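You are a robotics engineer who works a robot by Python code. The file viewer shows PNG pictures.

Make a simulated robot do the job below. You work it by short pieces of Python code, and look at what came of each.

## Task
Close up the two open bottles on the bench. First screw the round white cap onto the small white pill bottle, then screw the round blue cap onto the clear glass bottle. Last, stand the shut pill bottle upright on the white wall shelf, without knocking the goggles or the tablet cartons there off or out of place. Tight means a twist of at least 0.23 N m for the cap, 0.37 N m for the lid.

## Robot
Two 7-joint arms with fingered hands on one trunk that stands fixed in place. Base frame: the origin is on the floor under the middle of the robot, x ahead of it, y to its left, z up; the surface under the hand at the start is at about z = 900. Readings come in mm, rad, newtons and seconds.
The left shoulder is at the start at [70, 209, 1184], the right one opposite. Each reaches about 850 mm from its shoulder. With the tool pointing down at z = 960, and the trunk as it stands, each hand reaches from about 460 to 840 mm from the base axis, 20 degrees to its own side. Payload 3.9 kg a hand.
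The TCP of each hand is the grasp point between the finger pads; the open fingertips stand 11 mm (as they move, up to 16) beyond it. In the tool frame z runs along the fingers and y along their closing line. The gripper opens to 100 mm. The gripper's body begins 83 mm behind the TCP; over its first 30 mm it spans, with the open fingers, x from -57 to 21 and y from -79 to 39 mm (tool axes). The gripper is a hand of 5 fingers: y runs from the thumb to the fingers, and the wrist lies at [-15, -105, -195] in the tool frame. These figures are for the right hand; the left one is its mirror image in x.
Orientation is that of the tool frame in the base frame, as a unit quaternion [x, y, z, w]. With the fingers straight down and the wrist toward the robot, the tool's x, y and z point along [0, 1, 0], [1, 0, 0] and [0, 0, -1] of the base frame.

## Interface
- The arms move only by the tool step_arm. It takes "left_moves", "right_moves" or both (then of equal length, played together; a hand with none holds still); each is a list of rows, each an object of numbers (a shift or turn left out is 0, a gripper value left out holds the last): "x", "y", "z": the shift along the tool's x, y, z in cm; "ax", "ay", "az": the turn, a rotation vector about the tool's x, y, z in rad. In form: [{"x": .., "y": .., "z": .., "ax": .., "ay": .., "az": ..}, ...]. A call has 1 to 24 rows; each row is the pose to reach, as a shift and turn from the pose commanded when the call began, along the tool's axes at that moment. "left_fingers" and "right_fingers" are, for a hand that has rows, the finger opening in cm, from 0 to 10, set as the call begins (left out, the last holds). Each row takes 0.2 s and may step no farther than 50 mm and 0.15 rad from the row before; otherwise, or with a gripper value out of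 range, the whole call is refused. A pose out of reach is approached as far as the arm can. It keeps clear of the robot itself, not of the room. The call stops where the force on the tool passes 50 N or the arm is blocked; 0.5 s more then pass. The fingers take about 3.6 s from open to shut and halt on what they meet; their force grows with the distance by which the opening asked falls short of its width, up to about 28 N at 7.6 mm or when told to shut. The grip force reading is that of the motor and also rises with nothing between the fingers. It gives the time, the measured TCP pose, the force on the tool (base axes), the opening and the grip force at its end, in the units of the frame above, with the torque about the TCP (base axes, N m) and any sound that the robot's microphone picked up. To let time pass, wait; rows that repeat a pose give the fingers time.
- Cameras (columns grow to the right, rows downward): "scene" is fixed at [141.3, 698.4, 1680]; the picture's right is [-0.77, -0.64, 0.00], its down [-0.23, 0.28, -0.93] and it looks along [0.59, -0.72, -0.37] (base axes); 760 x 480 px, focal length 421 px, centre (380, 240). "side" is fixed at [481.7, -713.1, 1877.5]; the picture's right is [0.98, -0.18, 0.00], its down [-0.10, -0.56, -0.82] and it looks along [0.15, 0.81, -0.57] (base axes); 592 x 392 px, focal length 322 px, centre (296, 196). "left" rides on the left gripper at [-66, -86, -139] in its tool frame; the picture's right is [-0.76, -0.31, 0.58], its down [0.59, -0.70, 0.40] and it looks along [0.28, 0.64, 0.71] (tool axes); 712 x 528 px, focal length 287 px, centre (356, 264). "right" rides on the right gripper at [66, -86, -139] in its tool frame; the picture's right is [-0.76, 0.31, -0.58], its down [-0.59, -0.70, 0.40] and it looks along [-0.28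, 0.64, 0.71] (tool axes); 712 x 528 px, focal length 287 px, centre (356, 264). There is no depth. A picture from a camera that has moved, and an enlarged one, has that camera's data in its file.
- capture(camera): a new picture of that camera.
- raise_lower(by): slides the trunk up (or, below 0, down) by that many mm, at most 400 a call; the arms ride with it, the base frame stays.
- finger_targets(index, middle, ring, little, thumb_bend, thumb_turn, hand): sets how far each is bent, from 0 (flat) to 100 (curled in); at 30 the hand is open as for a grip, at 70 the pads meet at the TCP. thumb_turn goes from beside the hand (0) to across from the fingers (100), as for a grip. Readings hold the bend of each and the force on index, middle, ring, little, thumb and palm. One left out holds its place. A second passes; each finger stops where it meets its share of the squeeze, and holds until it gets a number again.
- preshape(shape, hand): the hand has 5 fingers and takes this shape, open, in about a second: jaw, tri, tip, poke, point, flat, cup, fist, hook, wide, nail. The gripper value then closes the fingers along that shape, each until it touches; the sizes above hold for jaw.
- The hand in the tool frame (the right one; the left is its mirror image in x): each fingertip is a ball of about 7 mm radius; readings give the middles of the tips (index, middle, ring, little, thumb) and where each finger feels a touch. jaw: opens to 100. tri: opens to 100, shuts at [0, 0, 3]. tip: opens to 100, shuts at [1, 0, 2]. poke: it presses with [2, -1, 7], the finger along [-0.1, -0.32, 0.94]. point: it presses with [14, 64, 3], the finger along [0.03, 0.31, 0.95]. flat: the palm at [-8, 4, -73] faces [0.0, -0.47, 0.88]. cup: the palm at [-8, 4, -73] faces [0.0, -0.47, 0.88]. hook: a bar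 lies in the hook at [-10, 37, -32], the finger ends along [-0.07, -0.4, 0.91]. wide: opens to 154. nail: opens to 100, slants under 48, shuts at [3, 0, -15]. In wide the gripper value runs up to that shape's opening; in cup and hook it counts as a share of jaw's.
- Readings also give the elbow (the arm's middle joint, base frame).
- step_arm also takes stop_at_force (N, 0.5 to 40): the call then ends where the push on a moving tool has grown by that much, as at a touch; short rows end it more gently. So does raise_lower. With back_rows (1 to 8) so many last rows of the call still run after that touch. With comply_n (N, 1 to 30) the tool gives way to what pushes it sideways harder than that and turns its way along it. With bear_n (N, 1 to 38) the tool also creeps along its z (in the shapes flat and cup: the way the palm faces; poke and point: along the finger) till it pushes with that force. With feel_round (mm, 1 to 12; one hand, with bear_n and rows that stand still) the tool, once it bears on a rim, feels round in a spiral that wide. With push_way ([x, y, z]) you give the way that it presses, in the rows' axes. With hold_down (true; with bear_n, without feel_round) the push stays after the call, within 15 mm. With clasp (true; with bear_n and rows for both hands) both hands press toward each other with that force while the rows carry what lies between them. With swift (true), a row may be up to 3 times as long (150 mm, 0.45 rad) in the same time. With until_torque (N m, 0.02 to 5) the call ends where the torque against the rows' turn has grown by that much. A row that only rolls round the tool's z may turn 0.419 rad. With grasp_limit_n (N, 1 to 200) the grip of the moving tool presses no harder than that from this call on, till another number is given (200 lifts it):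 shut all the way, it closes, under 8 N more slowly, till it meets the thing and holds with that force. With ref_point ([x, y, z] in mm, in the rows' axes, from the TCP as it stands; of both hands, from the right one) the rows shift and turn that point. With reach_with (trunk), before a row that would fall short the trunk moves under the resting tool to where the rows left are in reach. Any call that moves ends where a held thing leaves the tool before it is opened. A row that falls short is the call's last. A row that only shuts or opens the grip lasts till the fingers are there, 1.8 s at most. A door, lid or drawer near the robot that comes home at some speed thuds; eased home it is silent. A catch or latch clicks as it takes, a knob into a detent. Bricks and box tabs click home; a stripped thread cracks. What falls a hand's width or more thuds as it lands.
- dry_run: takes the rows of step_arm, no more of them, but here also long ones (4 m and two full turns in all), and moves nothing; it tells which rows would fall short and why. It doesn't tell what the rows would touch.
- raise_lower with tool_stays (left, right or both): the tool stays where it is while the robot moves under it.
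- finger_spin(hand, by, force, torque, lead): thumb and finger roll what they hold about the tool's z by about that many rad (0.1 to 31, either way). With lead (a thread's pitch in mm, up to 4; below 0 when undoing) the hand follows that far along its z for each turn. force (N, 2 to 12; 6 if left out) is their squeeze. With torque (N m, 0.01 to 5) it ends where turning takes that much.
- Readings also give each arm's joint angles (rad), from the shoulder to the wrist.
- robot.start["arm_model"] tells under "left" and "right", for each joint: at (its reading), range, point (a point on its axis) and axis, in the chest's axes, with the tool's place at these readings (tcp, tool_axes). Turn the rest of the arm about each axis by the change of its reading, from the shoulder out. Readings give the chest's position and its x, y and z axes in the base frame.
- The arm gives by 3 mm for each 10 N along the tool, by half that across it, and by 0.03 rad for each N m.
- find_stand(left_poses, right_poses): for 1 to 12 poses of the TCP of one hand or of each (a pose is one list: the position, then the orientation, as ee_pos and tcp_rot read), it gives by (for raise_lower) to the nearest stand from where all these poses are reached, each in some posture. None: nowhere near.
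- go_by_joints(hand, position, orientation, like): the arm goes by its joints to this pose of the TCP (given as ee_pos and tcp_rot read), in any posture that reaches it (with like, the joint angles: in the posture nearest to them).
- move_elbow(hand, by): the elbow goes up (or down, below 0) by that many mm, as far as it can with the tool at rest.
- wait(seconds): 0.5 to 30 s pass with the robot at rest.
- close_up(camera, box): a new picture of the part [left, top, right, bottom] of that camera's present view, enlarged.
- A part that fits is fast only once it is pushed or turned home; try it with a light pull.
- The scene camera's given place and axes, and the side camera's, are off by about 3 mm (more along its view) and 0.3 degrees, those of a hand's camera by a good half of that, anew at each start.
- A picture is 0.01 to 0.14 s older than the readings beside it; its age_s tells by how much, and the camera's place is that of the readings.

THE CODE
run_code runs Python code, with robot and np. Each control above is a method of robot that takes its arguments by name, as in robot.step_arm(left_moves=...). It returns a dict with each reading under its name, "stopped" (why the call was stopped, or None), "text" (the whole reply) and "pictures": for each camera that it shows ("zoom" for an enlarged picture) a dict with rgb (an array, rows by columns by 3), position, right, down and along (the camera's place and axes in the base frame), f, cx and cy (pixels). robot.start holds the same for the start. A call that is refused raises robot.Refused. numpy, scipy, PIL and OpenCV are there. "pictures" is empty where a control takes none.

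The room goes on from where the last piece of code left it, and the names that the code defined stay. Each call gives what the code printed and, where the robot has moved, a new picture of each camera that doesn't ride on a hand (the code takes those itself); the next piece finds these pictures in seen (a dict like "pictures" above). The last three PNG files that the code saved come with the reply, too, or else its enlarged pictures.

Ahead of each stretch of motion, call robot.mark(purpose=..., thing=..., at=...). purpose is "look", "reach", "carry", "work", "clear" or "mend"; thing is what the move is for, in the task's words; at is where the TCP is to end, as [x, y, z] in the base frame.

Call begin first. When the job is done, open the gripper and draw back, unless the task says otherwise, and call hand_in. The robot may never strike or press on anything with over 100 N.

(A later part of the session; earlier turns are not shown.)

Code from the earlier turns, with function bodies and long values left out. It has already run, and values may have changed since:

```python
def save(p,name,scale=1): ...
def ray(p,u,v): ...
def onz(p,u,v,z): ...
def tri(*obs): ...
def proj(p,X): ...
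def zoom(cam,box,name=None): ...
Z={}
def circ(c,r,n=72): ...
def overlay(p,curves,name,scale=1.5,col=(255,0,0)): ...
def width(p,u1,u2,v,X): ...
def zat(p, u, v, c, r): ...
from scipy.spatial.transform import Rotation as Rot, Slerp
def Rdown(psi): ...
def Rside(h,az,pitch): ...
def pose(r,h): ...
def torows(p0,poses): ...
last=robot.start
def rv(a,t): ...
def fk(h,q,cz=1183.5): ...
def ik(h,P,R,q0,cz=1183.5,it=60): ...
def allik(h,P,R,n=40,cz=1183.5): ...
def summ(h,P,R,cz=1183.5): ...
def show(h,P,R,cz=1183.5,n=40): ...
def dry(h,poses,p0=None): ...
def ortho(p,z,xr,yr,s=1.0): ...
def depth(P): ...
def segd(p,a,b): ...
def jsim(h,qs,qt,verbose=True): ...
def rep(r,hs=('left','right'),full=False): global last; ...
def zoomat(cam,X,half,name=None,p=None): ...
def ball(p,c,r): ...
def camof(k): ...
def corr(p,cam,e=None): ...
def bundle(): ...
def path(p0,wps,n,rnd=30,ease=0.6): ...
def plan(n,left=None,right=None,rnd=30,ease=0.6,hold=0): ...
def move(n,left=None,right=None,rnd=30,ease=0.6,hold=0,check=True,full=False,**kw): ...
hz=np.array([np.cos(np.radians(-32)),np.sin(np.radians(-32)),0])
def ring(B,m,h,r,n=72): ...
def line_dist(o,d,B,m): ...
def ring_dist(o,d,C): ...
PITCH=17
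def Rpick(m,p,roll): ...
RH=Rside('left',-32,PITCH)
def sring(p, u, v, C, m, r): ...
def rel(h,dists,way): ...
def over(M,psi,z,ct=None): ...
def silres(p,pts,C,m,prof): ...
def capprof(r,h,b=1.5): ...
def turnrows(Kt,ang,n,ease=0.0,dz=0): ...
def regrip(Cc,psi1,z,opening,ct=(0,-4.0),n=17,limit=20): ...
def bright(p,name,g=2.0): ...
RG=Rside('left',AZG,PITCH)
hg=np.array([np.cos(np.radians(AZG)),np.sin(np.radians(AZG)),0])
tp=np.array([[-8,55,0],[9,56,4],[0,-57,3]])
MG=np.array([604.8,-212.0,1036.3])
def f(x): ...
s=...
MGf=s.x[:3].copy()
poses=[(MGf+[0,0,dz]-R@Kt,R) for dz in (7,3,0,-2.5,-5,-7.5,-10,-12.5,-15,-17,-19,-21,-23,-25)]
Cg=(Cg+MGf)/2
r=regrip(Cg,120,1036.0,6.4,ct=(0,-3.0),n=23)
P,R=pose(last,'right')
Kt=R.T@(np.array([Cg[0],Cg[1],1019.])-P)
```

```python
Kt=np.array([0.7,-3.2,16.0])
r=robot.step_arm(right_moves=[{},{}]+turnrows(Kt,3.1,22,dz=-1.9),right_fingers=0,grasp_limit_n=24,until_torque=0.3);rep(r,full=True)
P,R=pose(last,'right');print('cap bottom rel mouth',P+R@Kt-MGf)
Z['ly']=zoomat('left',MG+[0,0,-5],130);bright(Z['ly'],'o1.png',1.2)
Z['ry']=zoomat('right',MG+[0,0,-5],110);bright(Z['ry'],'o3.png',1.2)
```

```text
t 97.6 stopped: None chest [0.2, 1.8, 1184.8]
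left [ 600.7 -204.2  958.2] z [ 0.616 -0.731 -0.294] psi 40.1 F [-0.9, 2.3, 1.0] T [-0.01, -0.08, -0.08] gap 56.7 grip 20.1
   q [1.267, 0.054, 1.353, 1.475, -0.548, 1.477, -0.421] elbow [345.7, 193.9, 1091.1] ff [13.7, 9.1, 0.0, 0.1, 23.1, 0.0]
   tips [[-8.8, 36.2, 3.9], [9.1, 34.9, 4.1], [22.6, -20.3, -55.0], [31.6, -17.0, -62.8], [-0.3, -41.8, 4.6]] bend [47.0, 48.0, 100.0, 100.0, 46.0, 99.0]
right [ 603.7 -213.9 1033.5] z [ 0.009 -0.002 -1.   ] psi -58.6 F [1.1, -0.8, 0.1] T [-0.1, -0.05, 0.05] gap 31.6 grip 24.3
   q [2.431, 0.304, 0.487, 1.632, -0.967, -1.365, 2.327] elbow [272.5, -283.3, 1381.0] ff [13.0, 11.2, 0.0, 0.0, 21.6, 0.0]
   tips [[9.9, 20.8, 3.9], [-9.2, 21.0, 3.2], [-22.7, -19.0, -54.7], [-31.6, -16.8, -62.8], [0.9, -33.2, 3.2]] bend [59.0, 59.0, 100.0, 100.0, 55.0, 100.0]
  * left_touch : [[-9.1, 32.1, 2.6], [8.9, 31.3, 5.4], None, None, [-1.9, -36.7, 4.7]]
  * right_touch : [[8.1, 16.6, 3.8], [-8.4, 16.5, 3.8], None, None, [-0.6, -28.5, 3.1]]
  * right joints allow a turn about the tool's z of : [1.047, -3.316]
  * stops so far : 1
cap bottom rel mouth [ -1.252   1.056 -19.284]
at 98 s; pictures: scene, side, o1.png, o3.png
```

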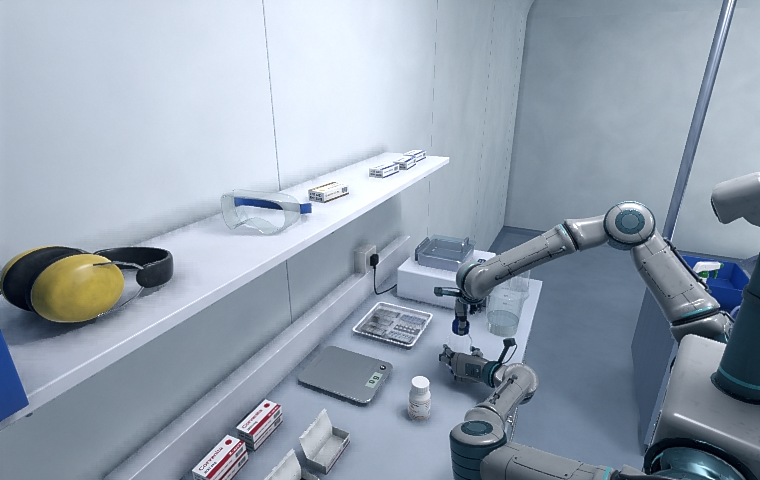

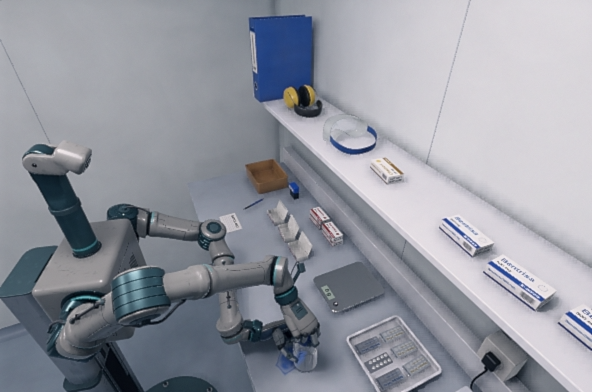

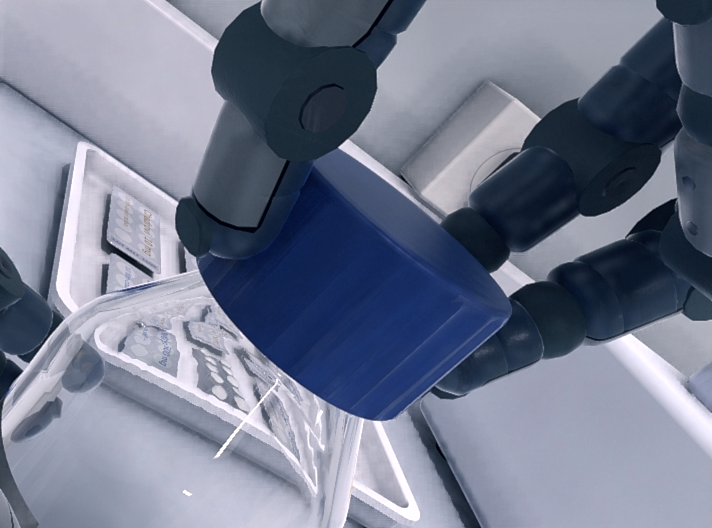

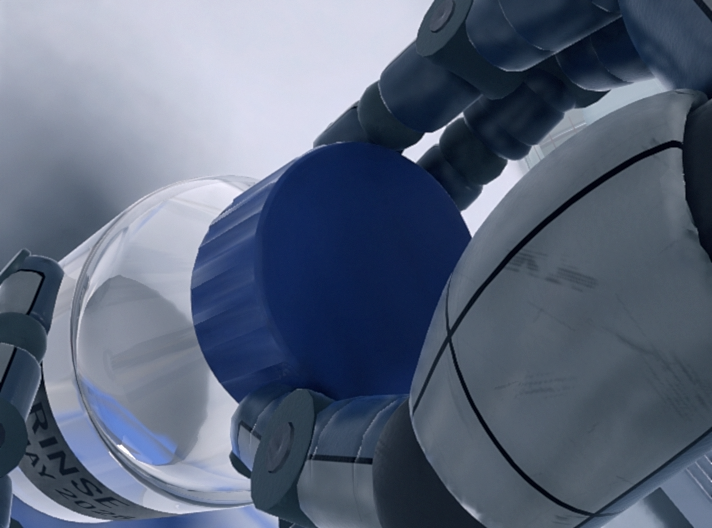

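```python
Kt=np.array([0.3,-4.3,16.0])
rows=turnrows(Kt,0.85,12,dz=-0.6)
t=robot.dry_run(right_moves=rows)['text'].split('\n')[0];print(t);assert 'every row' in t
r=robot.step_arm(right_moves=rows,until_torque=0.42);rep(r,full=True)
P,R=pose(last,'right');print('cap bottom rel mouth',P+R@Kt-MGf)
Z['lz']=zoomat('left',MG+[0,0,-25],170);bright(Z['lz'],'o1.png',1.2)
Z['rz']=zoomat('right',MG+[0,0,-25],130);bright(Z['rz'],'o3.png',1.2)
```

```text
every row is in reach
t 100.3 stopped: None chest [0.4, 1.6, 1184.6]
left [ 601.4 -203.7  957.5] z [ 0.615 -0.731 -0.295] psi 40.0 F [-2.0, 1.8, 0.6] T [-0.01, 0.05, -0.06] gap 57.0 grip 20.1
   q [1.267, 0.052, 1.353, 1.475, -0.546, 1.477, -0.421] elbow [345.7, 193.9, 1091.1] ff [14.6, 10.1, 0.0, 0.0, 25.1, 0.1]
   tips [[-8.8, 36.2, 3.9], [9.1, 34.9, 4.1], [22.6, -20.3, -55.0], [31.6, -17.0, -62.8], [-0.5, -40.3, 4.5]] bend [47.0, 47.0, 100.0, 100.0, 46.0, 99.0]
right [ 602.1 -215.8 1033.5] z [ 0.007 -0.007 -1.   ] psi -106.7 F [1.7, -1.2, 2.0] T [-0.01, -0.01, 0.03] gap 31.4 grip 24.0
   q [2.272, -0.093, 0.18, 1.155, -0.091, -1.791, 2.803] elbow [308.9, -177.0, 1345.9] ff [13.6, 12.2, 0.0, 0.0, 23.8, 0.1]
   tips [[9.4, 20.3, 3.7], [-8.1, 20.9, 3.7], [-22.7, -19.0, -54.7], [-31.6, -16.8, -62.8], [0.3, -32.8, 2.5]] bend [59.0, 59.0, 100.0, 100.0, 55.0, 100.0]
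  * left_touch : [[-9.1, 31.8, 3.9], [8.7, 30.7, 5.3], None, None, [-1.3, -36.1, 5.9]]
  * right_touch : [[8.8, 16.9, 2.8], [-7.5, 17.7, 3.7], None, None, [-0.6, -28.5, 3.0]]
  * right joints allow a turn about the tool's z of : [0.349, -4.189]
  * stops so far : 1
cap bottom rel mouth [ -0.286   0.007 -19.287]
at 100 s; pictures: scene, side, o1.png, o3.png
```

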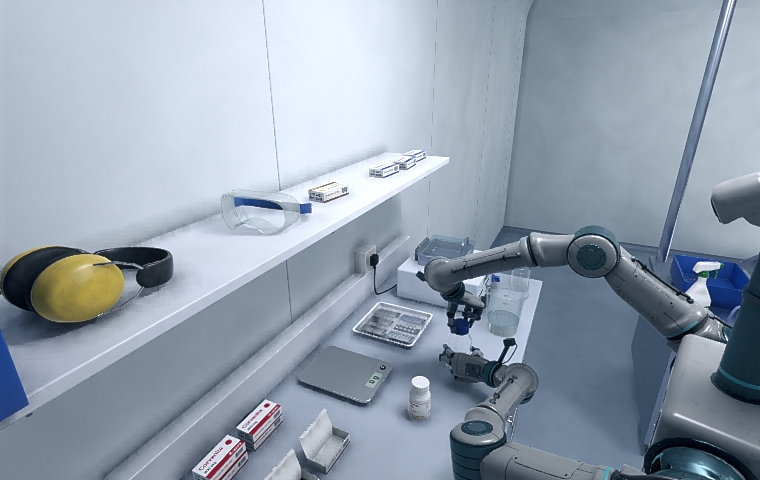

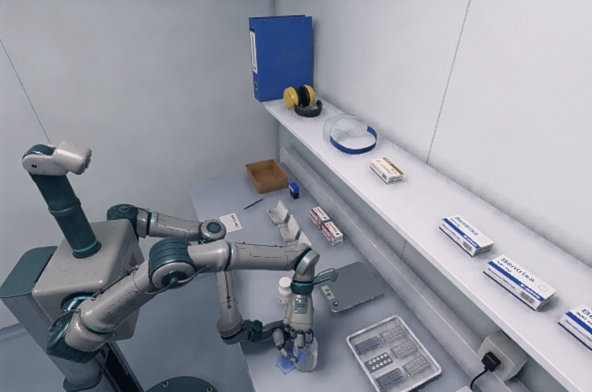

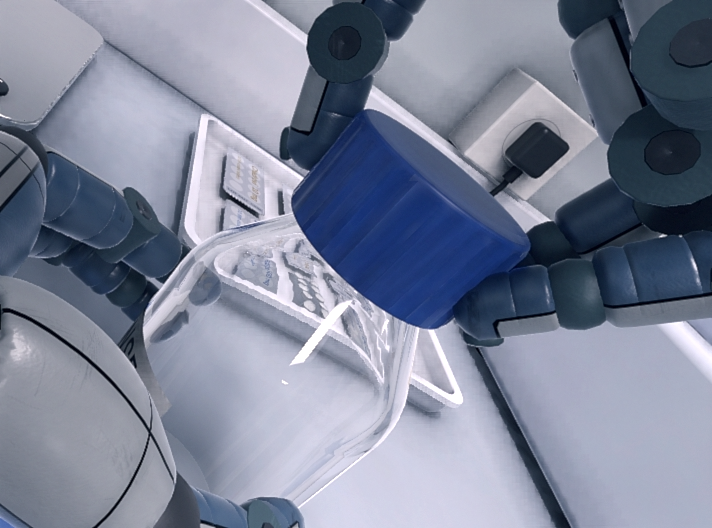

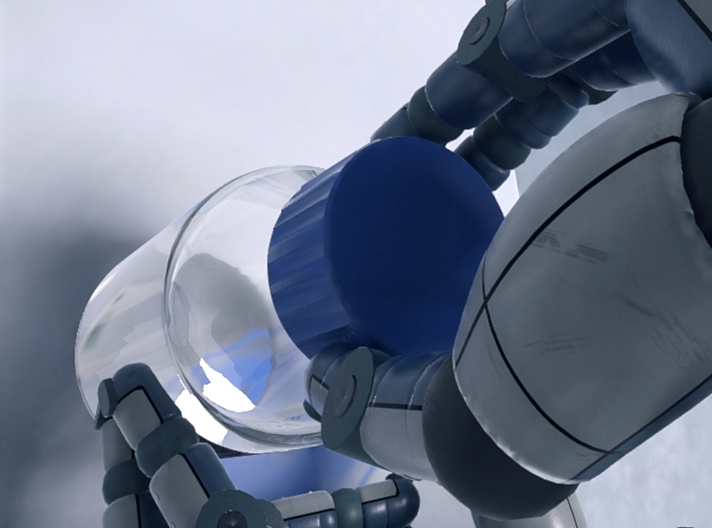

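```python
P,R=pose(last,'right');Cg=np.array([603.4,-211.5,0])
r=regrip(Cg,66,1033.0,6.4,ct=(0,-3.8),n=23)
P,R=pose(last,'right');print(R.T@(np.array([Cg[0],Cg[1],1017.])-P))
Z['lA']=zoomat('left',MG+[0,0,-5],130);bright(Z['lA'],'o2.png',1.2)
Kt=np.array([0.2,-4.0,16.0])
if r['stopped'] is None:
    r=robot.step_arm(right_moves=[{},{}]+turnrows(Kt,2.95,22,dz=-1.5),right_fingers=0,until_torque=0.32);rep(r,full=True)
P,R=pose(last,'right');print('cap bottom rel mouth',P+R@Kt-MGf)
Z['lB']=zoomat('left',MG+[0,0,-25],170);bright(Z['lB'],'o1.png',1.2)
Z['rB']=zoomat('right',MG+[0,0,-25],130);bright(Z['rB'],'o3.png',1.2)
```

```text
every row is in reach
t 106.2 stopped: None chest [0.5, 1.6, 1184.5]
right [ 603.7 -206.6 1030.9] z [-0.002  0.002 -1.   ] psi 65.8 F [-0.1, 1.1, -0.4] T [-0.03, 0.03, 0.03] gap 63.3 grip 0.0
   q [2.004, 0.906, 1.063, 1.408, -0.466, -1.185, -0.574] elbow [255.8, -418.3, 1254.7] ff [0.0, 0.1, 0.0, 0.0, 0.1, 0.0]
   tips [[9.0, 39.3, 3.9], [-8.0, 39.0, 4.2], [-24.2, -17.3, -41.4], [-33.9, -16.7, -48.4], [-0.1, -39.8, 3.2]] bend [45.0, 44.0, 94.0, 96.0, 44.0, 99.0]
  * left_touch : [[-8.4, 31.3, 4.8], [7.2, 31.2, 5.3], None, None, [-1.3, -36.1, 5.2]]
  * right joints allow a turn about the tool's z of : [3.316, -1.222]
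  * stops so far : 1
[-1.771 -4.613 13.889]
t 109.7 stopped: stopped in row 7 (right hand): the torque grew by the amount asked; the commanded pose is now the measured one chest [0.6, 1.5, 1184.5]
left [ 600.9 -205.7  958. ] z [ 0.601 -0.743 -0.294] psi 39.0 F [0.0, -0.8, 0.1] T [-0.02, 0.03, -0.3] gap 56.8 grip 20.1
   q [1.267, 0.061, 1.356, 1.48, -0.539, 1.45, -0.415] elbow [345.5, 196.5, 1092.0] ff [12.3, 8.5, 0.0, 0.0, 23.2, 0.0]
   tips [[-8.8, 36.2, 3.9], [7.9, 35.1, 4.5], [22.6, -20.3, -55.0], [31.6, -17.0, -62.8], [0.8, -41.2, 4.6]] bend [47.0, 47.0, 100.0, 100.0, 46.0, 100.0]
right [ 606.  -207.9 1031.8] z [ 0.003  0.01  -1.   ] psi 35.6 F [0.2, 1.2, 0.9] T [0.02, -0.02, 0.34] gap 28.3 grip 23.9
   q [2.276, 0.923, 0.764, 1.667, -0.88, -0.805, 0.07] elbow [228.6, -428.2, 1292.2] ff [13.3, 13.8, 0.1, 0.0, 24.6, 0.0]
   tips [[8.8, 18.8, 4.2], [-6.1, 23.3, 4.1], [-22.7, -19.6, -55.7], [-32.2, -17.4, -62.8], [-3.1, -32.3, 2.8]] bend [61.0, 57.0, 100.0, 100.0, 58.0, 100.0]
  * left_touch : [[-8.9, 32.5, 4.5], [8.4, 30.8, 6.4], None, None, [-0.5, -35.7, 5.2]]
  * right_touch : [[6.2, 15.7, 4.3], [-8.7, 19.0, 4.0], None, None, [-3.2, -28.0, 2.4]]
  * right joints allow a turn about the tool's z of : [2.793, -1.745]
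  * stops so far : 1
  * stopped in row 7 (right hand) : the torque grew by the amount asked; the commanded pose is now the measured one
cap bottom rel mouth [ -1.345   1.98  -20.999]
at 110 s; pictures: scene, side, o2.png, o1.png, o3.png
```

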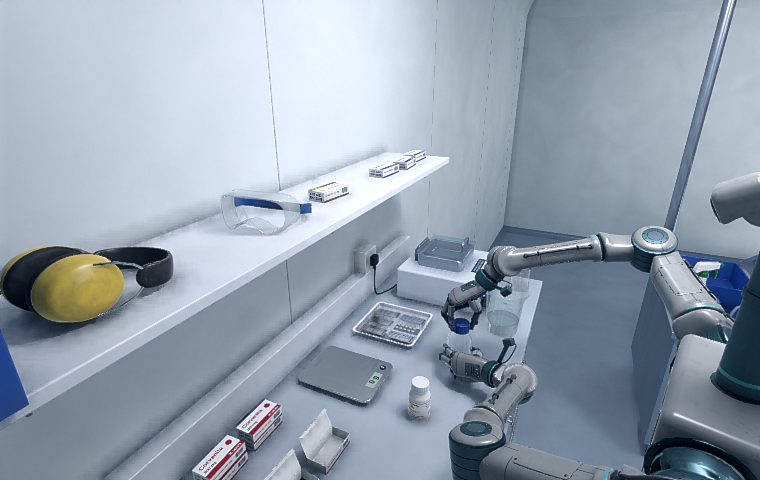

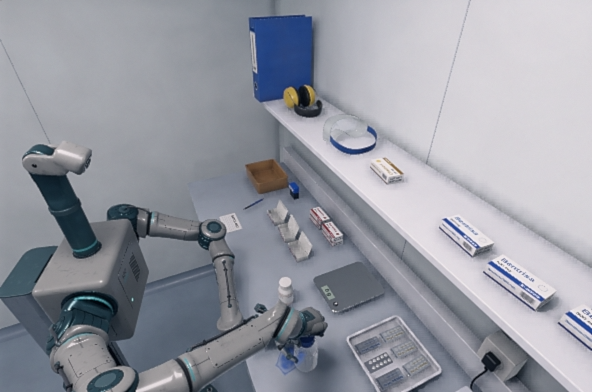

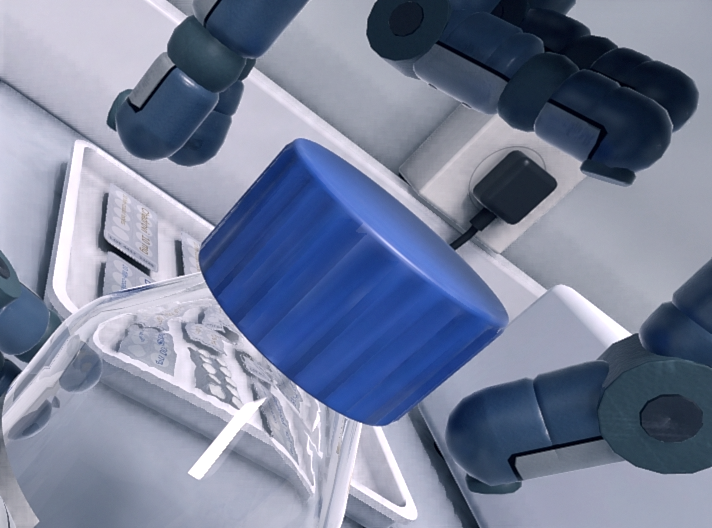

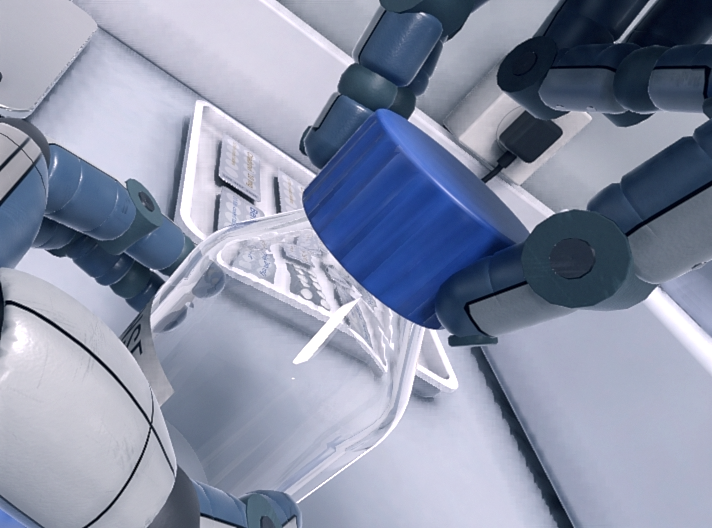

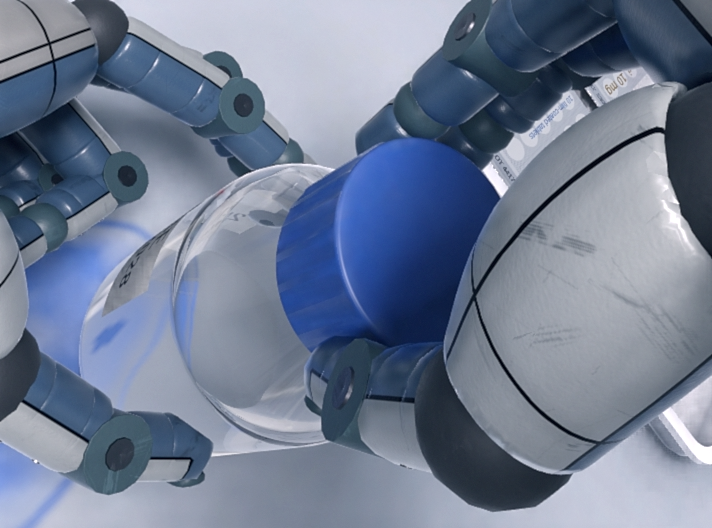

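```python
Kt=np.array([-1.5,-5.0,15.0])
r=robot.step_arm(right_moves=turnrows(Kt,0.36,12,dz=-0.2),until_torque=0.18);rep(r,full=True)
Z['lC']=zoomat('left',MG+[0,0,-25],170);bright(Z['lC'],'o1.png',1.2)
Z['rC']=zoomat('right',MG+[0,0,-25],130);bright(Z['rC'],'o3.png',1.2)
```

```text
t 111.6 stopped: stopped in row 6 (right hand): the torque grew by the amount asked; the commanded pose is now the measured one chest [0.7, 1.6, 1184.5]
left [ 600.7 -205.2  957.6] z [ 0.586 -0.755 -0.296] psi 37.8 F [0.4, 0.4, 0.9] T [0.03, 0.02, -0.51] gap 57.1 grip 19.8
   q [1.269, 0.075, 1.356, 1.491, -0.536, 1.421, -0.408] elbow [345.3, 201.0, 1093.8] ff [12.9, 9.6, 0.0, 0.0, 25.7, 0.1]
   tips [[-8.8, 36.2, 3.9], [9.0, 37.1, 4.9], [22.6, -20.3, -55.0], [31.6, -17.0, -62.8], [0.0, -40.1, 3.6]] bend [47.0, 47.0, 100.0, 100.0, 46.0, 100.0]
right [ 606.4 -207.5 1031.6] z [ 0.004  0.007 -1.   ] psi 28.2 F [-0.2, -0.7, 0.4] T [-0.05, 0.04, 0.51] gap 29.1 grip 23.8
   q [2.356, 0.881, 0.667, 1.716, -0.99, -0.737, 0.283] elbow [227.9, -416.6, 1311.9] ff [12.9, 12.2, 0.0, 0.0, 25.3, 0.0]
   tips [[7.9, 18.9, 5.3], [-11.0, 21.8, 3.7], [-22.7, -19.6, -55.7], [-32.2, -17.4, -62.8], [-0.2, -32.5, 2.8]] bend [61.0, 58.0, 100.0, 100.0, 58.0, 100.0]
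  * left_touch : [[-9.0, 31.7, 4.8], [7.9, 31.1, 5.3], None, None, [0.4, -36.0, 5.6]]
  * right_touch : [[5.8, 14.3, 4.0], [-9.9, 18.5, 3.2], None, None, [-0.7, -27.4, 3.0]]
  * right joints allow a turn about the tool's z of : [2.618, -1.92]
  * stops so far : 1
  * stopped in row 6 (right hand) : the torque grew by the amount asked; the commanded pose is now the measured one
at 112 s; pictures: scene, side, o1.png, o3.png
```

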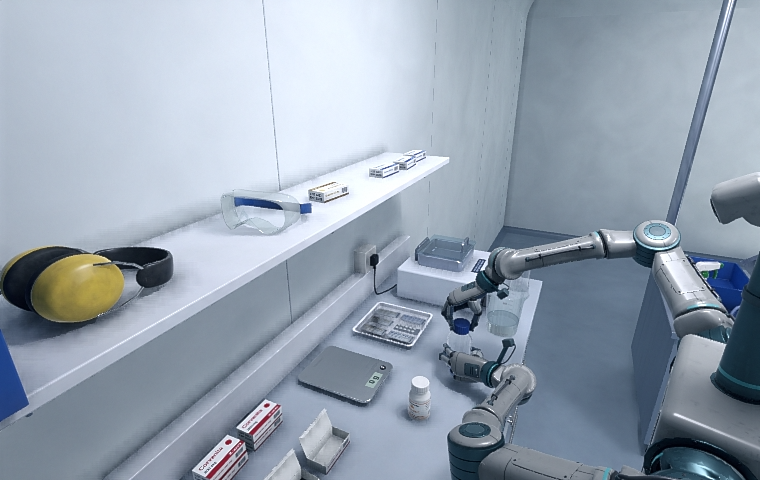

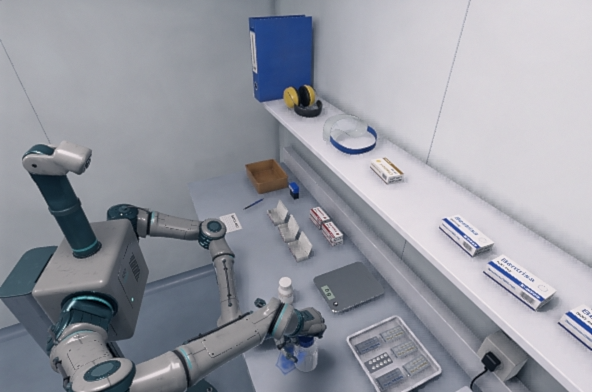

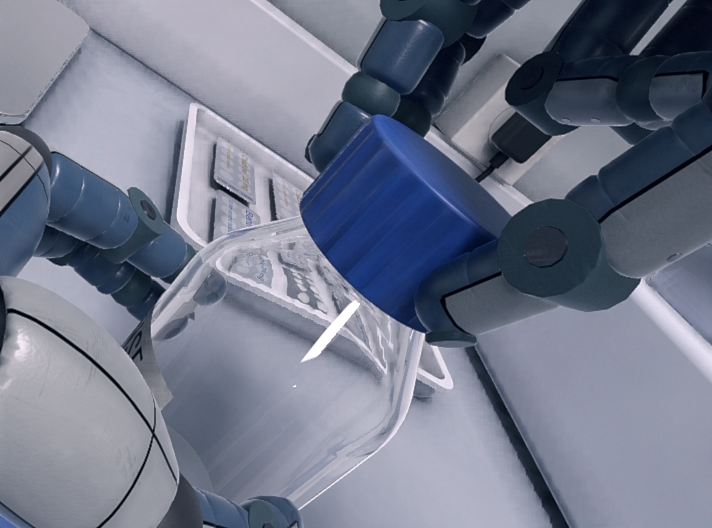

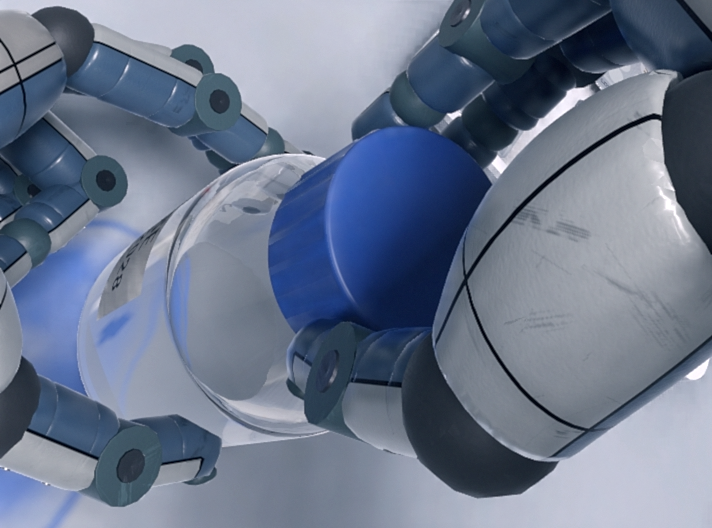

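```python
robot.mark(purpose='clear',thing='round blue cap',at=[545,-255,1140])
P,R=pose(last,'right')
rows=[{}]+plan(9,right=[(P+[-2,-1,50],R),([545,-255,1140],R)],rnd=20)['right_moves']
r=robot.step_arm(right_moves=rows,right_fingers=7.2);rep(r,full=True)
Z['lD']=robot.capture(camera='left')['pictures']['left']
Z['sD']=zoomat('scene',[581,18,960],63)
Z['rD']=zoomat('right',[581,18,960],90)
Z['dD']=zoomat('side',[581,18,960],49)
PB=np.array([581,17,901.]);up=np.array([0,0,1.]);PROF2=[(3,26.6),(55,26.8),(80.5,21.6),(97,21.3)]
overlay(corr(Z['sD'],'scene'),[ring(PB,up,h,r_) for h,r_ in PROF2],'o1.png',1)
overlay(corr(Z['rD'],'right'),[ring(PB,up,h,r_) for h,r_ in PROF2],'o2.png',1)
SP=np.array([748,378,1402.])
zz=zoom('scene',[90,160,330,312]);overlay(corr(zz,'scene'),[ring(SP,up,h,r_) for h,r_ in PROF2],'o3.png',1)
```

```text
t 114.9 stopped: None chest [1.0, 0.9, 1185.4]
left [ 601.2 -205.3  957.2] z [ 0.598 -0.746 -0.295] psi 38.8 F [-0.1, -0.4, -0.1] T [0.02, 0.02, -0.01] gap 56.6 grip 19.7
   q [1.267, 0.065, 1.354, 1.482, -0.539, 1.442, -0.412] elbow [347.2, 196.7, 1092.4] ff [12.9, 10.0, 0.0, 0.1, 23.2, 0.1]
   tips [[-8.5, 36.2, 4.2], [8.5, 35.3, 3.9], [22.6, -20.3, -55.0], [31.6, -17.0, -62.8], [0.0, -40.1, 3.6]] bend [47.0, 47.0, 100.0, 100.0, 46.0, 99.0]
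right [ 543.8 -255.5 1138.9] z [ 0.005  0.009 -1.   ] psi 27.3 F [-0.5, 0.5, -0.5] T [0.0, 0.03, -0.03] gap 72.6 grip 0.1
   q [2.73, 1.11, 0.623, 1.841, -0.841, -1.121, 0.349] elbow [149.2, -458.9, 1306.6] ff [0.0, 0.1, 0.0, 0.0, 0.1, 0.0]
   tips [[8.6, 42.9, 3.1], [-9.2, 43.5, 3.8], [-23.9, -16.7, -40.5], [-32.6, -16.2, -48.9], [0.1, -44.4, 3.3]] bend [41.0, 41.0, 94.0, 96.0, 41.0, 99.0]
  * left_touch : [[-9.5, 31.8, 5.1], [9.3, 30.9, 6.6], None, None, [-0.5, -36.1, 5.0]]
  * right joints allow a turn about the tool's z of : [2.793, -2.094]
  * stops so far : 1
at 115 s; pictures: scene, side, o1.png, o2.png, o3.png
```

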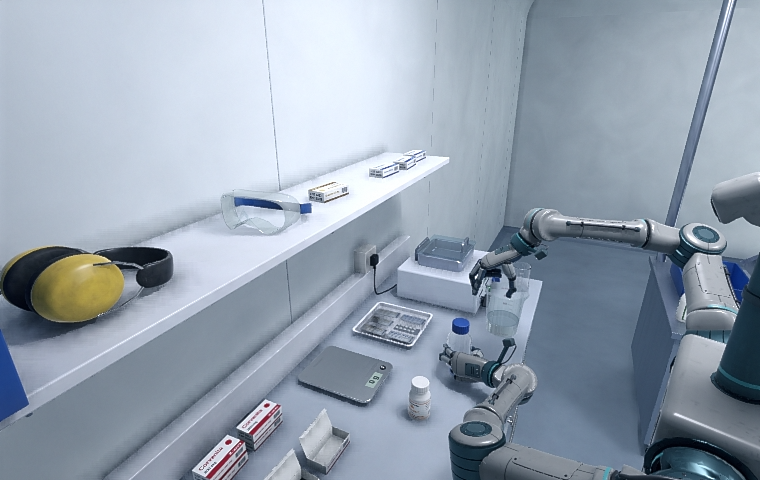

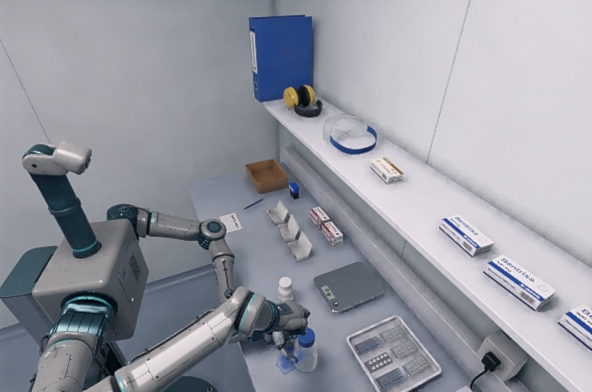

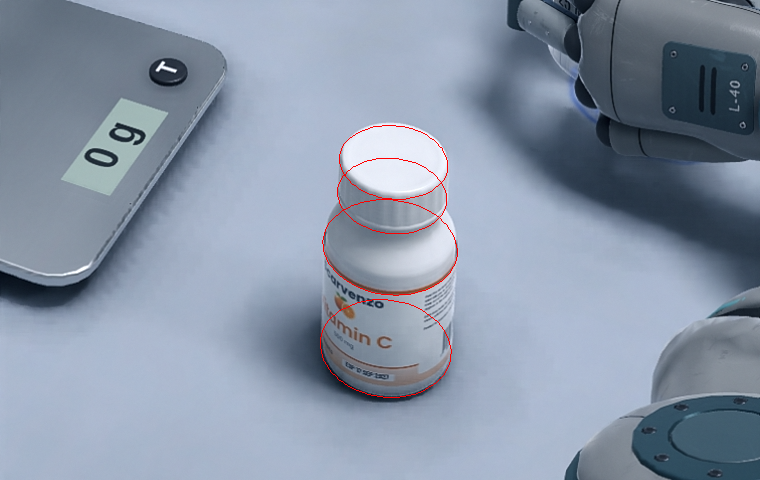

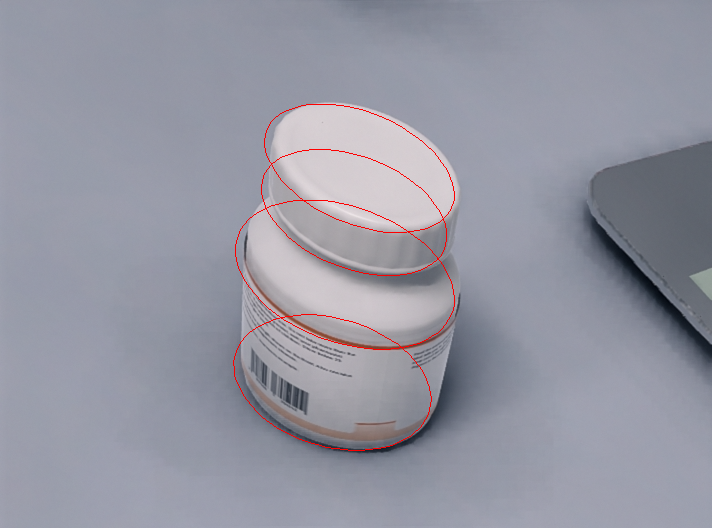

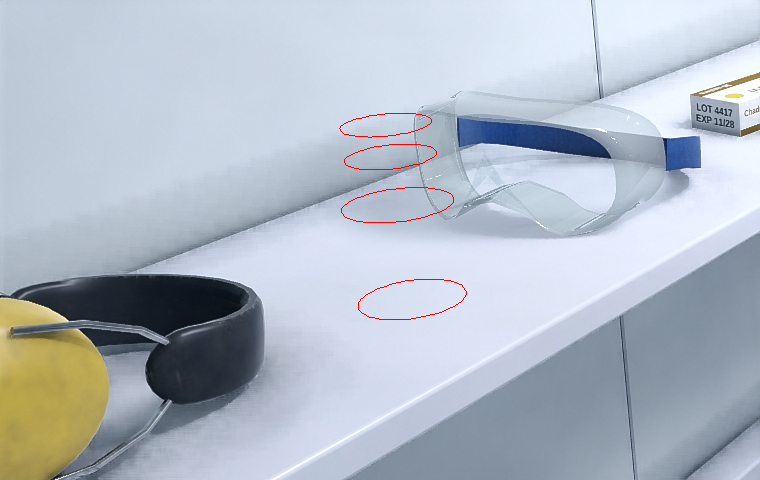

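```python
for a,b,c in [((207,349),(91.5,72),(86,129)),((357,293),(147.5,129),(232,252))]:
    print(tri((corr(Z['sh3'],'scene'),*a),(corr(Z['sh4'],'side'),*b),(corr(Z['sh5'],'right'),*c)))
P,R=pose(last,'left');PB=np.array([582,17.5,901.]);GP=np.array([PB[0],PB[1],950.])-4*hz+2*RH[:,1]
lp=[(P,R)]+path((P,R),[(P-85*hg+[0,0,6],RG),([480,-20,966],Rside('left',-40,PITCH)),(GP-85*hz+[0,0,8],RH),(GP-50*hz+[0,0,4],RH)],18,rnd=30)
print([int(min(np.linalg.norm((p+r_@t)[:2]-PB[:2]) for t in tp)) for p,r_ in lp]);print([int(min(np.linalg.norm((p+r_@t)[:2]-Cg[:2]) for t in tp)) for p,r_ in lp])
rows=torows((P,R),lp);rows[0]={}
t=robot.dry_run(left_moves=rows)['text'].split('\n')[0];print(t);assert 'every row' in t
robot.mark(purpose='reach',thing='small white pill bottle',at=GP.round(0).tolist())
r=robot.step_arm(left_moves=rows,left_fingers=9.0);rep(r,('left',),True)
Z['lE']=robot.capture(camera='left')['pictures']['left']
overlay(corr(Z['lE'],'left'),[ring(PB,up,h,r_) for h,r_ in PROF2],'o1.png',1.5)
Z['sE']=zoom('scene',[400,305,526,385],'o2.png')
```

```text
(array([ 843.798,   53.977, 1401.513]), [0.7, 1.4, 1.0])
(array([ 855.085,  -42.83 , 1401.595]), [0.6, 1.3, 0.9])
[199, 190, 177, 163, 146, 127, 107, 86, 68, 55, 54, 58, 65, 74, 85, 89, 90, 81, 75]
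[54, 56, 60, 69, 81, 97, 114, 132, 152, 173, 194, 211, 224, 235, 244, 247, 246, 237, 229]
every row is in reach
t 119.9 stopped: None chest [1.1, -0.2, 1184.5]
left [536.9  47.4 954.1] z [ 0.812 -0.508 -0.287] psi 58.0 F [0.3, -0.5, 0.3] T [-0.01, 0.01, 0.0] gap 90.8 grip 0.0
   q [1.414, 0.675, 1.1, 2.175, -0.833, 1.984, -0.428] elbow [304.1, 365.1, 1134.3] ff [0.0, 0.0, 0.0, 0.1, 0.1, 0.0]
   tips [[-8.4, 50.5, 1.1], [9.1, 51.7, 3.1], [23.7, -16.8, -41.4], [32.6, -16.0, -48.6], [0.6, -52.5, 3.5]] bend [35.0, 34.0, 94.0, 96.0, 35.0, 98.0]
  * left joints allow a turn about the tool's z of : [4.538, -4.014]
  * stops so far : 1
at 120 s; pictures: scene, side, o1.png, o2.png
```

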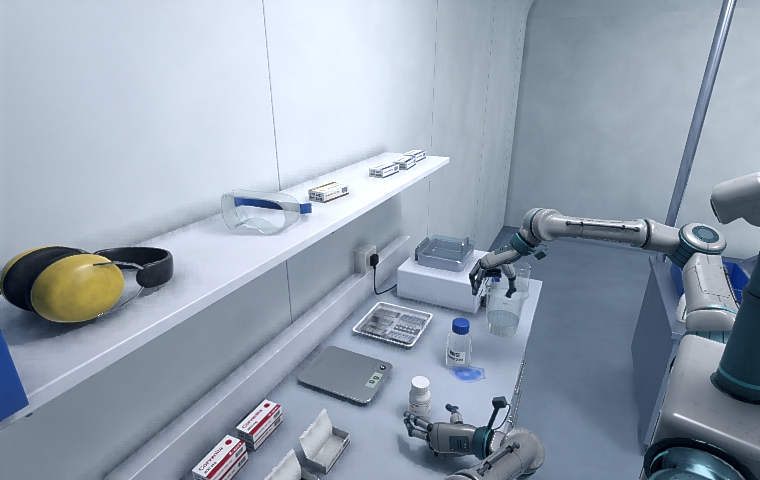

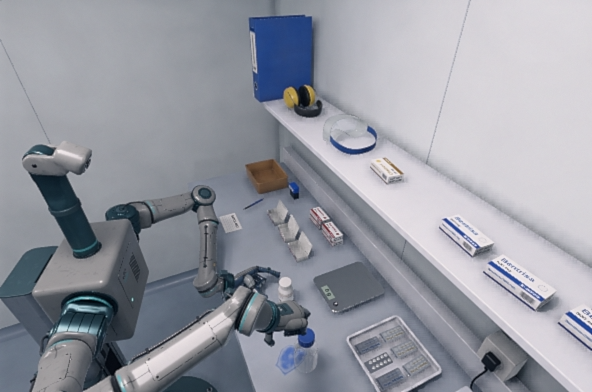

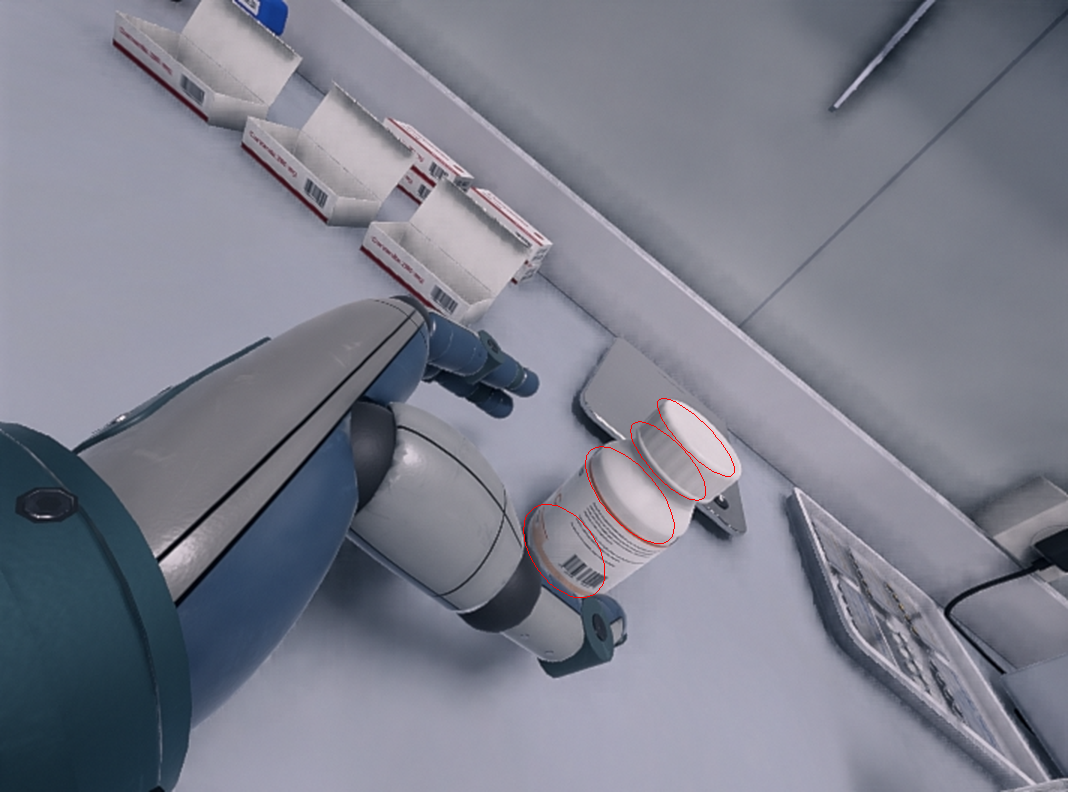

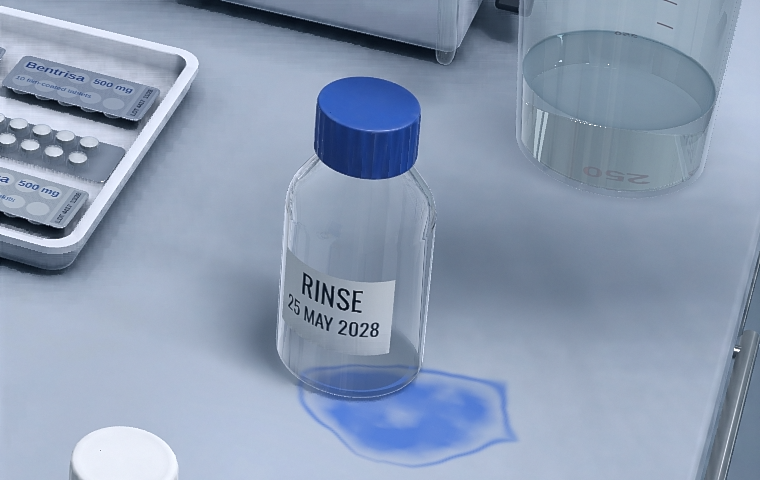

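```python
GP2=GP+np.array([-0.5,-1.3,0])
r=move(5,left=[(GP2,RH)],left_fingers=7.2)
r=robot.step_arm(left_moves=[{}],left_fingers=0,grasp_limit_n=14);rep(r,('left',),True)
Z['lF']=zoomat('left',PB+[0,0,60],130);overlay(corr(Z['lF'],'left'),[ring(PB,up,h,r_) for h,r_ in PROF2],'o1.png',1)
Z['rF']=zoomat('right',PB+[0,0,50],90);overlay(corr(Z['rF'],'right'),[ring(PB,up,h,r_) for h,r_ in PROF2],'o2.png',1)
P,R=pose(last,'left');Pg,Rg=P.copy(),R.copy();Bt=R.T@(np.array([581.5,16.3,900.5])-P)
RS=Rot.from_rotvec([0,0,np.radians(17)]).as_matrix()@R
SP=np.array([748,378,1401.]);PS=SP-RS@Bt;print(Bt,PS)
Rm=Rot.from_rotvec([0,0,np.radians(8)]).as_matrix()@R
WP=[(P+[0,8,60],R),([590,210,1250],Rm),([592,335,1490],RS),(PS+[0,0,32],RS),(PS+[0,0,14],RS)]
pp=path((P,R),WP,24,rnd=45,ease=0.55)
for (p,r_),(p0,_) in zip(pp,[(P,R)]+pp): print(p.round(0),'step',np.linalg.norm(p-p0).round(0),'depth',depth(p+r_@Bt).round(0),'foot',(p+r_@Bt)[2].round(0))
print(robot.dry_run(left_moves=torows((P,R),pp))['text'])
```

```text
t 121.2 stopped: None chest [1.0, -0.1, 1184.4]
left [578.9  19.  949.7] z [ 0.811 -0.504 -0.296] psi 58.1 F [0.1, -0.4, -0.1] T [0.01, 0.04, 0.0] gap 72.5 grip 0.1
   q [1.384, 0.569, 1.178, 1.993, -0.723, 1.874, -0.408] elbow [321.8, 341.6, 1125.0] ff [0.0, 0.0, 0.0, 0.0, 0.0, 0.1]
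right [ 543.9 -255.6 1139. ] z [ 0.004  0.007 -1.   ] psi 27.3 F [-0.2, -0.1, 1.0] T [0.0, 0.03, 0.0] gap 72.6 grip 0.0
   q [2.73, 1.108, 0.625, 1.838, -0.838, -1.122, 0.349] elbow [149.2, -458.9, 1306.6] ff [0.0, 0.1, 0.0, 0.1, 0.0, 0.0]
  * left joints allow a turn about the tool's z of : [4.538, -4.189]
  * stops so far : 1
t 123.1 stopped: None chest [0.9, -0.0, 1184.4]
left [579.8  19.4 951.4] z [ 0.811 -0.505 -0.295] psi 58.0 F [-0.1, 1.4, 0.4] T [-0.02, -0.01, -0.04] gap 44.9 grip 14.1
   q [1.384, 0.569, 1.178, 1.997, -0.723, 1.874, -0.41] elbow [321.8, 341.6, 1125.0] ff [7.7, 6.6, 0.1, 0.0, 14.3, 0.0]
   tips [[-9.3, 27.9, 5.1], [7.4, 27.7, 3.8], [24.7, -17.4, -45.9], [32.7, -17.2, -56.1], [0.1, -32.8, 2.9]] bend [53.0, 54.0, 97.0, 100.0, 52.0, 100.0]
  * left_mean force : [-0.17, 0.11, 0.12]
  * left_touch : [[-8.8, 24.4, 4.2], [7.9, 23.1, 4.5], None, None, [0.0, -29.2, 1.9]]
  * right_mean force : [-0.03, 0.0, 0.01]
  * left joints allow a turn about the tool's z of : [4.538, -4.189]
  * stops so far : 1
[47.715 -1.942 17.966] [ 745.468  380.468 1451.9  ]
[580.  22. 969.] step 17.0 depth -167.0 foot 918.0
[580.  26. 990.] step 21.0 depth -166.0 foot 939.0
[ 580.   35. 1013.] step 25.0 depth -164.0 foot 962.0
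[ 581.   48. 1037.] step 28.0 depth -160.0 foot 987.0
[ 582.   67. 1063.] step 32.0 depth -154.0 foot 1012.0
[ 583.   88. 1091.] step 35.0 depth -148.0 foot 1040.0
[ 584.  111. 1120.] step 37.0 depth -141.0 foot 1070.0
[ 586.  135. 1151.] step 39.0 depth -134.0 foot 1101.0
[ 587.  159. 1184.] step 41.0 depth -127.0 foot 1133.0
[ 589.  185. 1217.] step 42.0 depth -119.0 foot 1166.0
[ 590.  209. 1252.] step 42.0 depth -112.0 foot 1201.0
[ 590.  230. 1289.] step 43.0 depth -106.0 foot 1238.0
[ 591.  250. 1327.] step 43.0 depth -101.0 foot 1276.0
[ 591.  270. 1365.] step 43.0 depth -96.0 foot 1314.0
[ 591.  289. 1402.] step 42.0 depth -91.0 foot 1351.0
[ 592.  308. 1438.] step 41.0 depth -86.0 foot 1387.0
[ 596.  325. 1468.] step 35.0 depth -77.0 foot 1417.0
[ 614.  339. 1484.] step 28.0 depth -57.0 foot 1433.0
[ 642.  350. 1488.] step 30.0 depth -27.0 foot 1437.0
[ 673.  359. 1487.] step 32.0 depth 5.0 foot 1436.0
[ 701.  367. 1486.] step 29.0 depth 34.0 foot 1435.0
[ 722.  374. 1482.] step 23.0 depth 57.0 foot 1431.0
[ 741.  379. 1479.] step 20.0 depth 76.0 foot 1428.0
[ 745.  380. 1466.] step 14.0 depth 81.0 foot 1415.0
every row is in reach
left fingertips at the last pose, as now bent (base frame): [[760.0, 408.0, 1471.0], [754.0, 409.0, 1455.0], [692.0, 379.0, 1454.0], [682.0, 383.0, 1449.0], [740.0, 350.0, 1463.0]]
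at 123 s; pictures: scene, side, o1.png, o2.png
```

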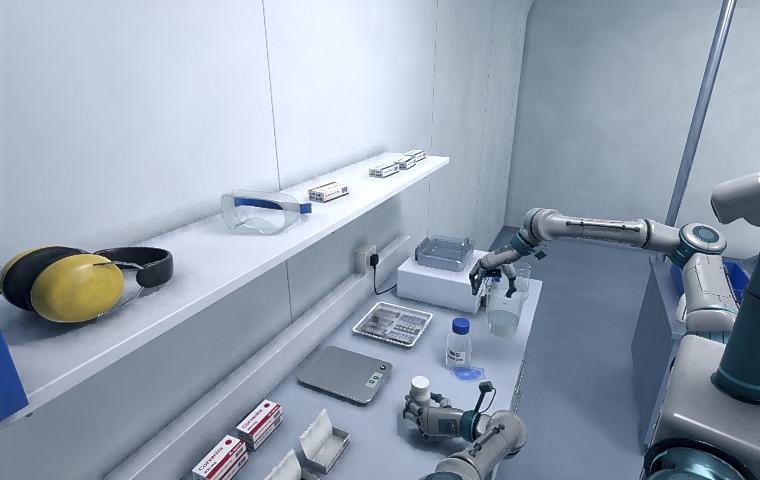

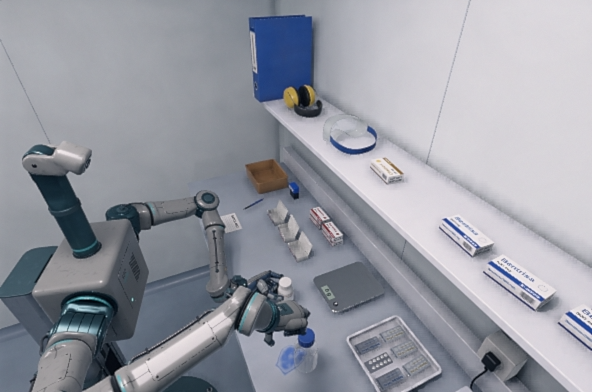

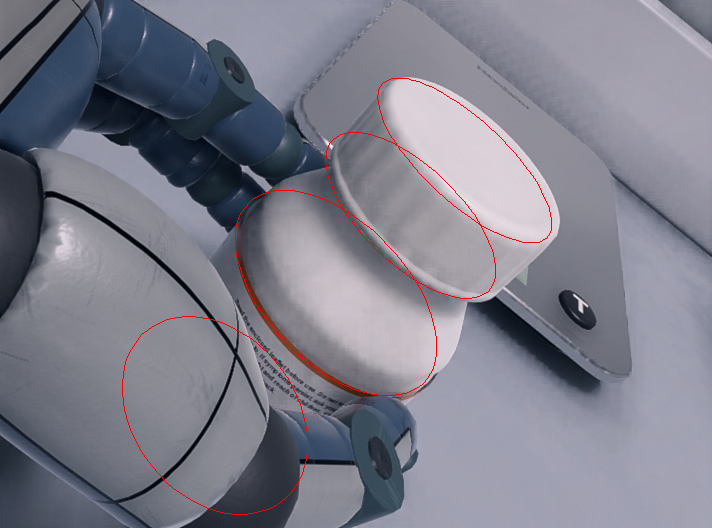

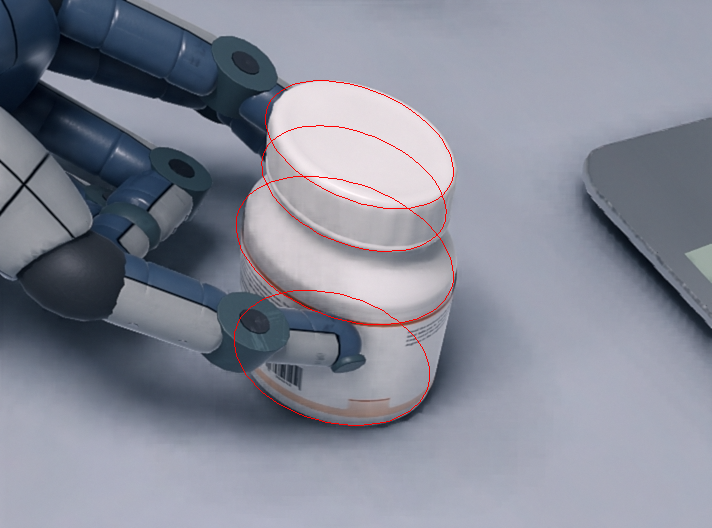

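```python
robot.mark(purpose='carry',thing='small white pill bottle',at=PS.round(0).tolist())
r=robot.step_arm(left_moves=torows((P,R),pp));rep(r,('left',),True)
P,R=pose(last,'left');Bn=P+R@Bt;print(Bn,R@Rg.T@up)
Z['sG']=zoom('scene',[130,150,330,290]);overlay(corr(Z['sG'],'scene'),[ring(Bn,up,h,r_) for h,r_ in PROF2],'o1.png',1.3)
Z['dG']=zoomat('side',Bn+[0,0,40],60);overlay(corr(Z['dG'],'side'),[ring(Bn,up,h,r_) for h,r_ in PROF2],'o2.png',1.3)
Z['lG']=robot.capture(camera='left')['pictures']['left'];save(Z['lG'],'o3.png')
```

```text
t 128.4 stopped: None chest [-0.4, 0.9, 1185.6]
left [ 747.6  382.9 1463.8] z [ 0.924 -0.246 -0.292] psi 75.2 F [-0.3, 0.0, -1.4] T [-0.01, 0.05, 0.0] gap 44.7 grip 13.8
   q [2.053, 0.738, 1.806, 0.995, 0.429, 1.318, -1.511] elbow [271.8, 381.5, 1296.4] ff [7.4, 6.7, 0.1, 0.1, 14.1, 0.0]
   tips [[-9.3, 27.9, 5.1], [8.5, 26.1, 3.3], [22.9, -19.0, -54.7], [32.1, -17.2, -63.1], [0.1, -32.8, 2.9]] bend [53.0, 54.0, 100.0, 100.0, 52.0, 100.0]
  * left_touch : [[-9.3, 22.7, 3.9], [9.3, 22.9, 4.3], None, None, [0.2, -28.3, 1.7]]
  * left joints allow a turn about the tool's z of : [1.222, -0.524]
  * stops so far : 1
[ 750.226  380.047 1412.925] [-0.002  0.008  1.   ]
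at 128 s; pictures: scene, side, o1.png, o2.png, o3.png
```

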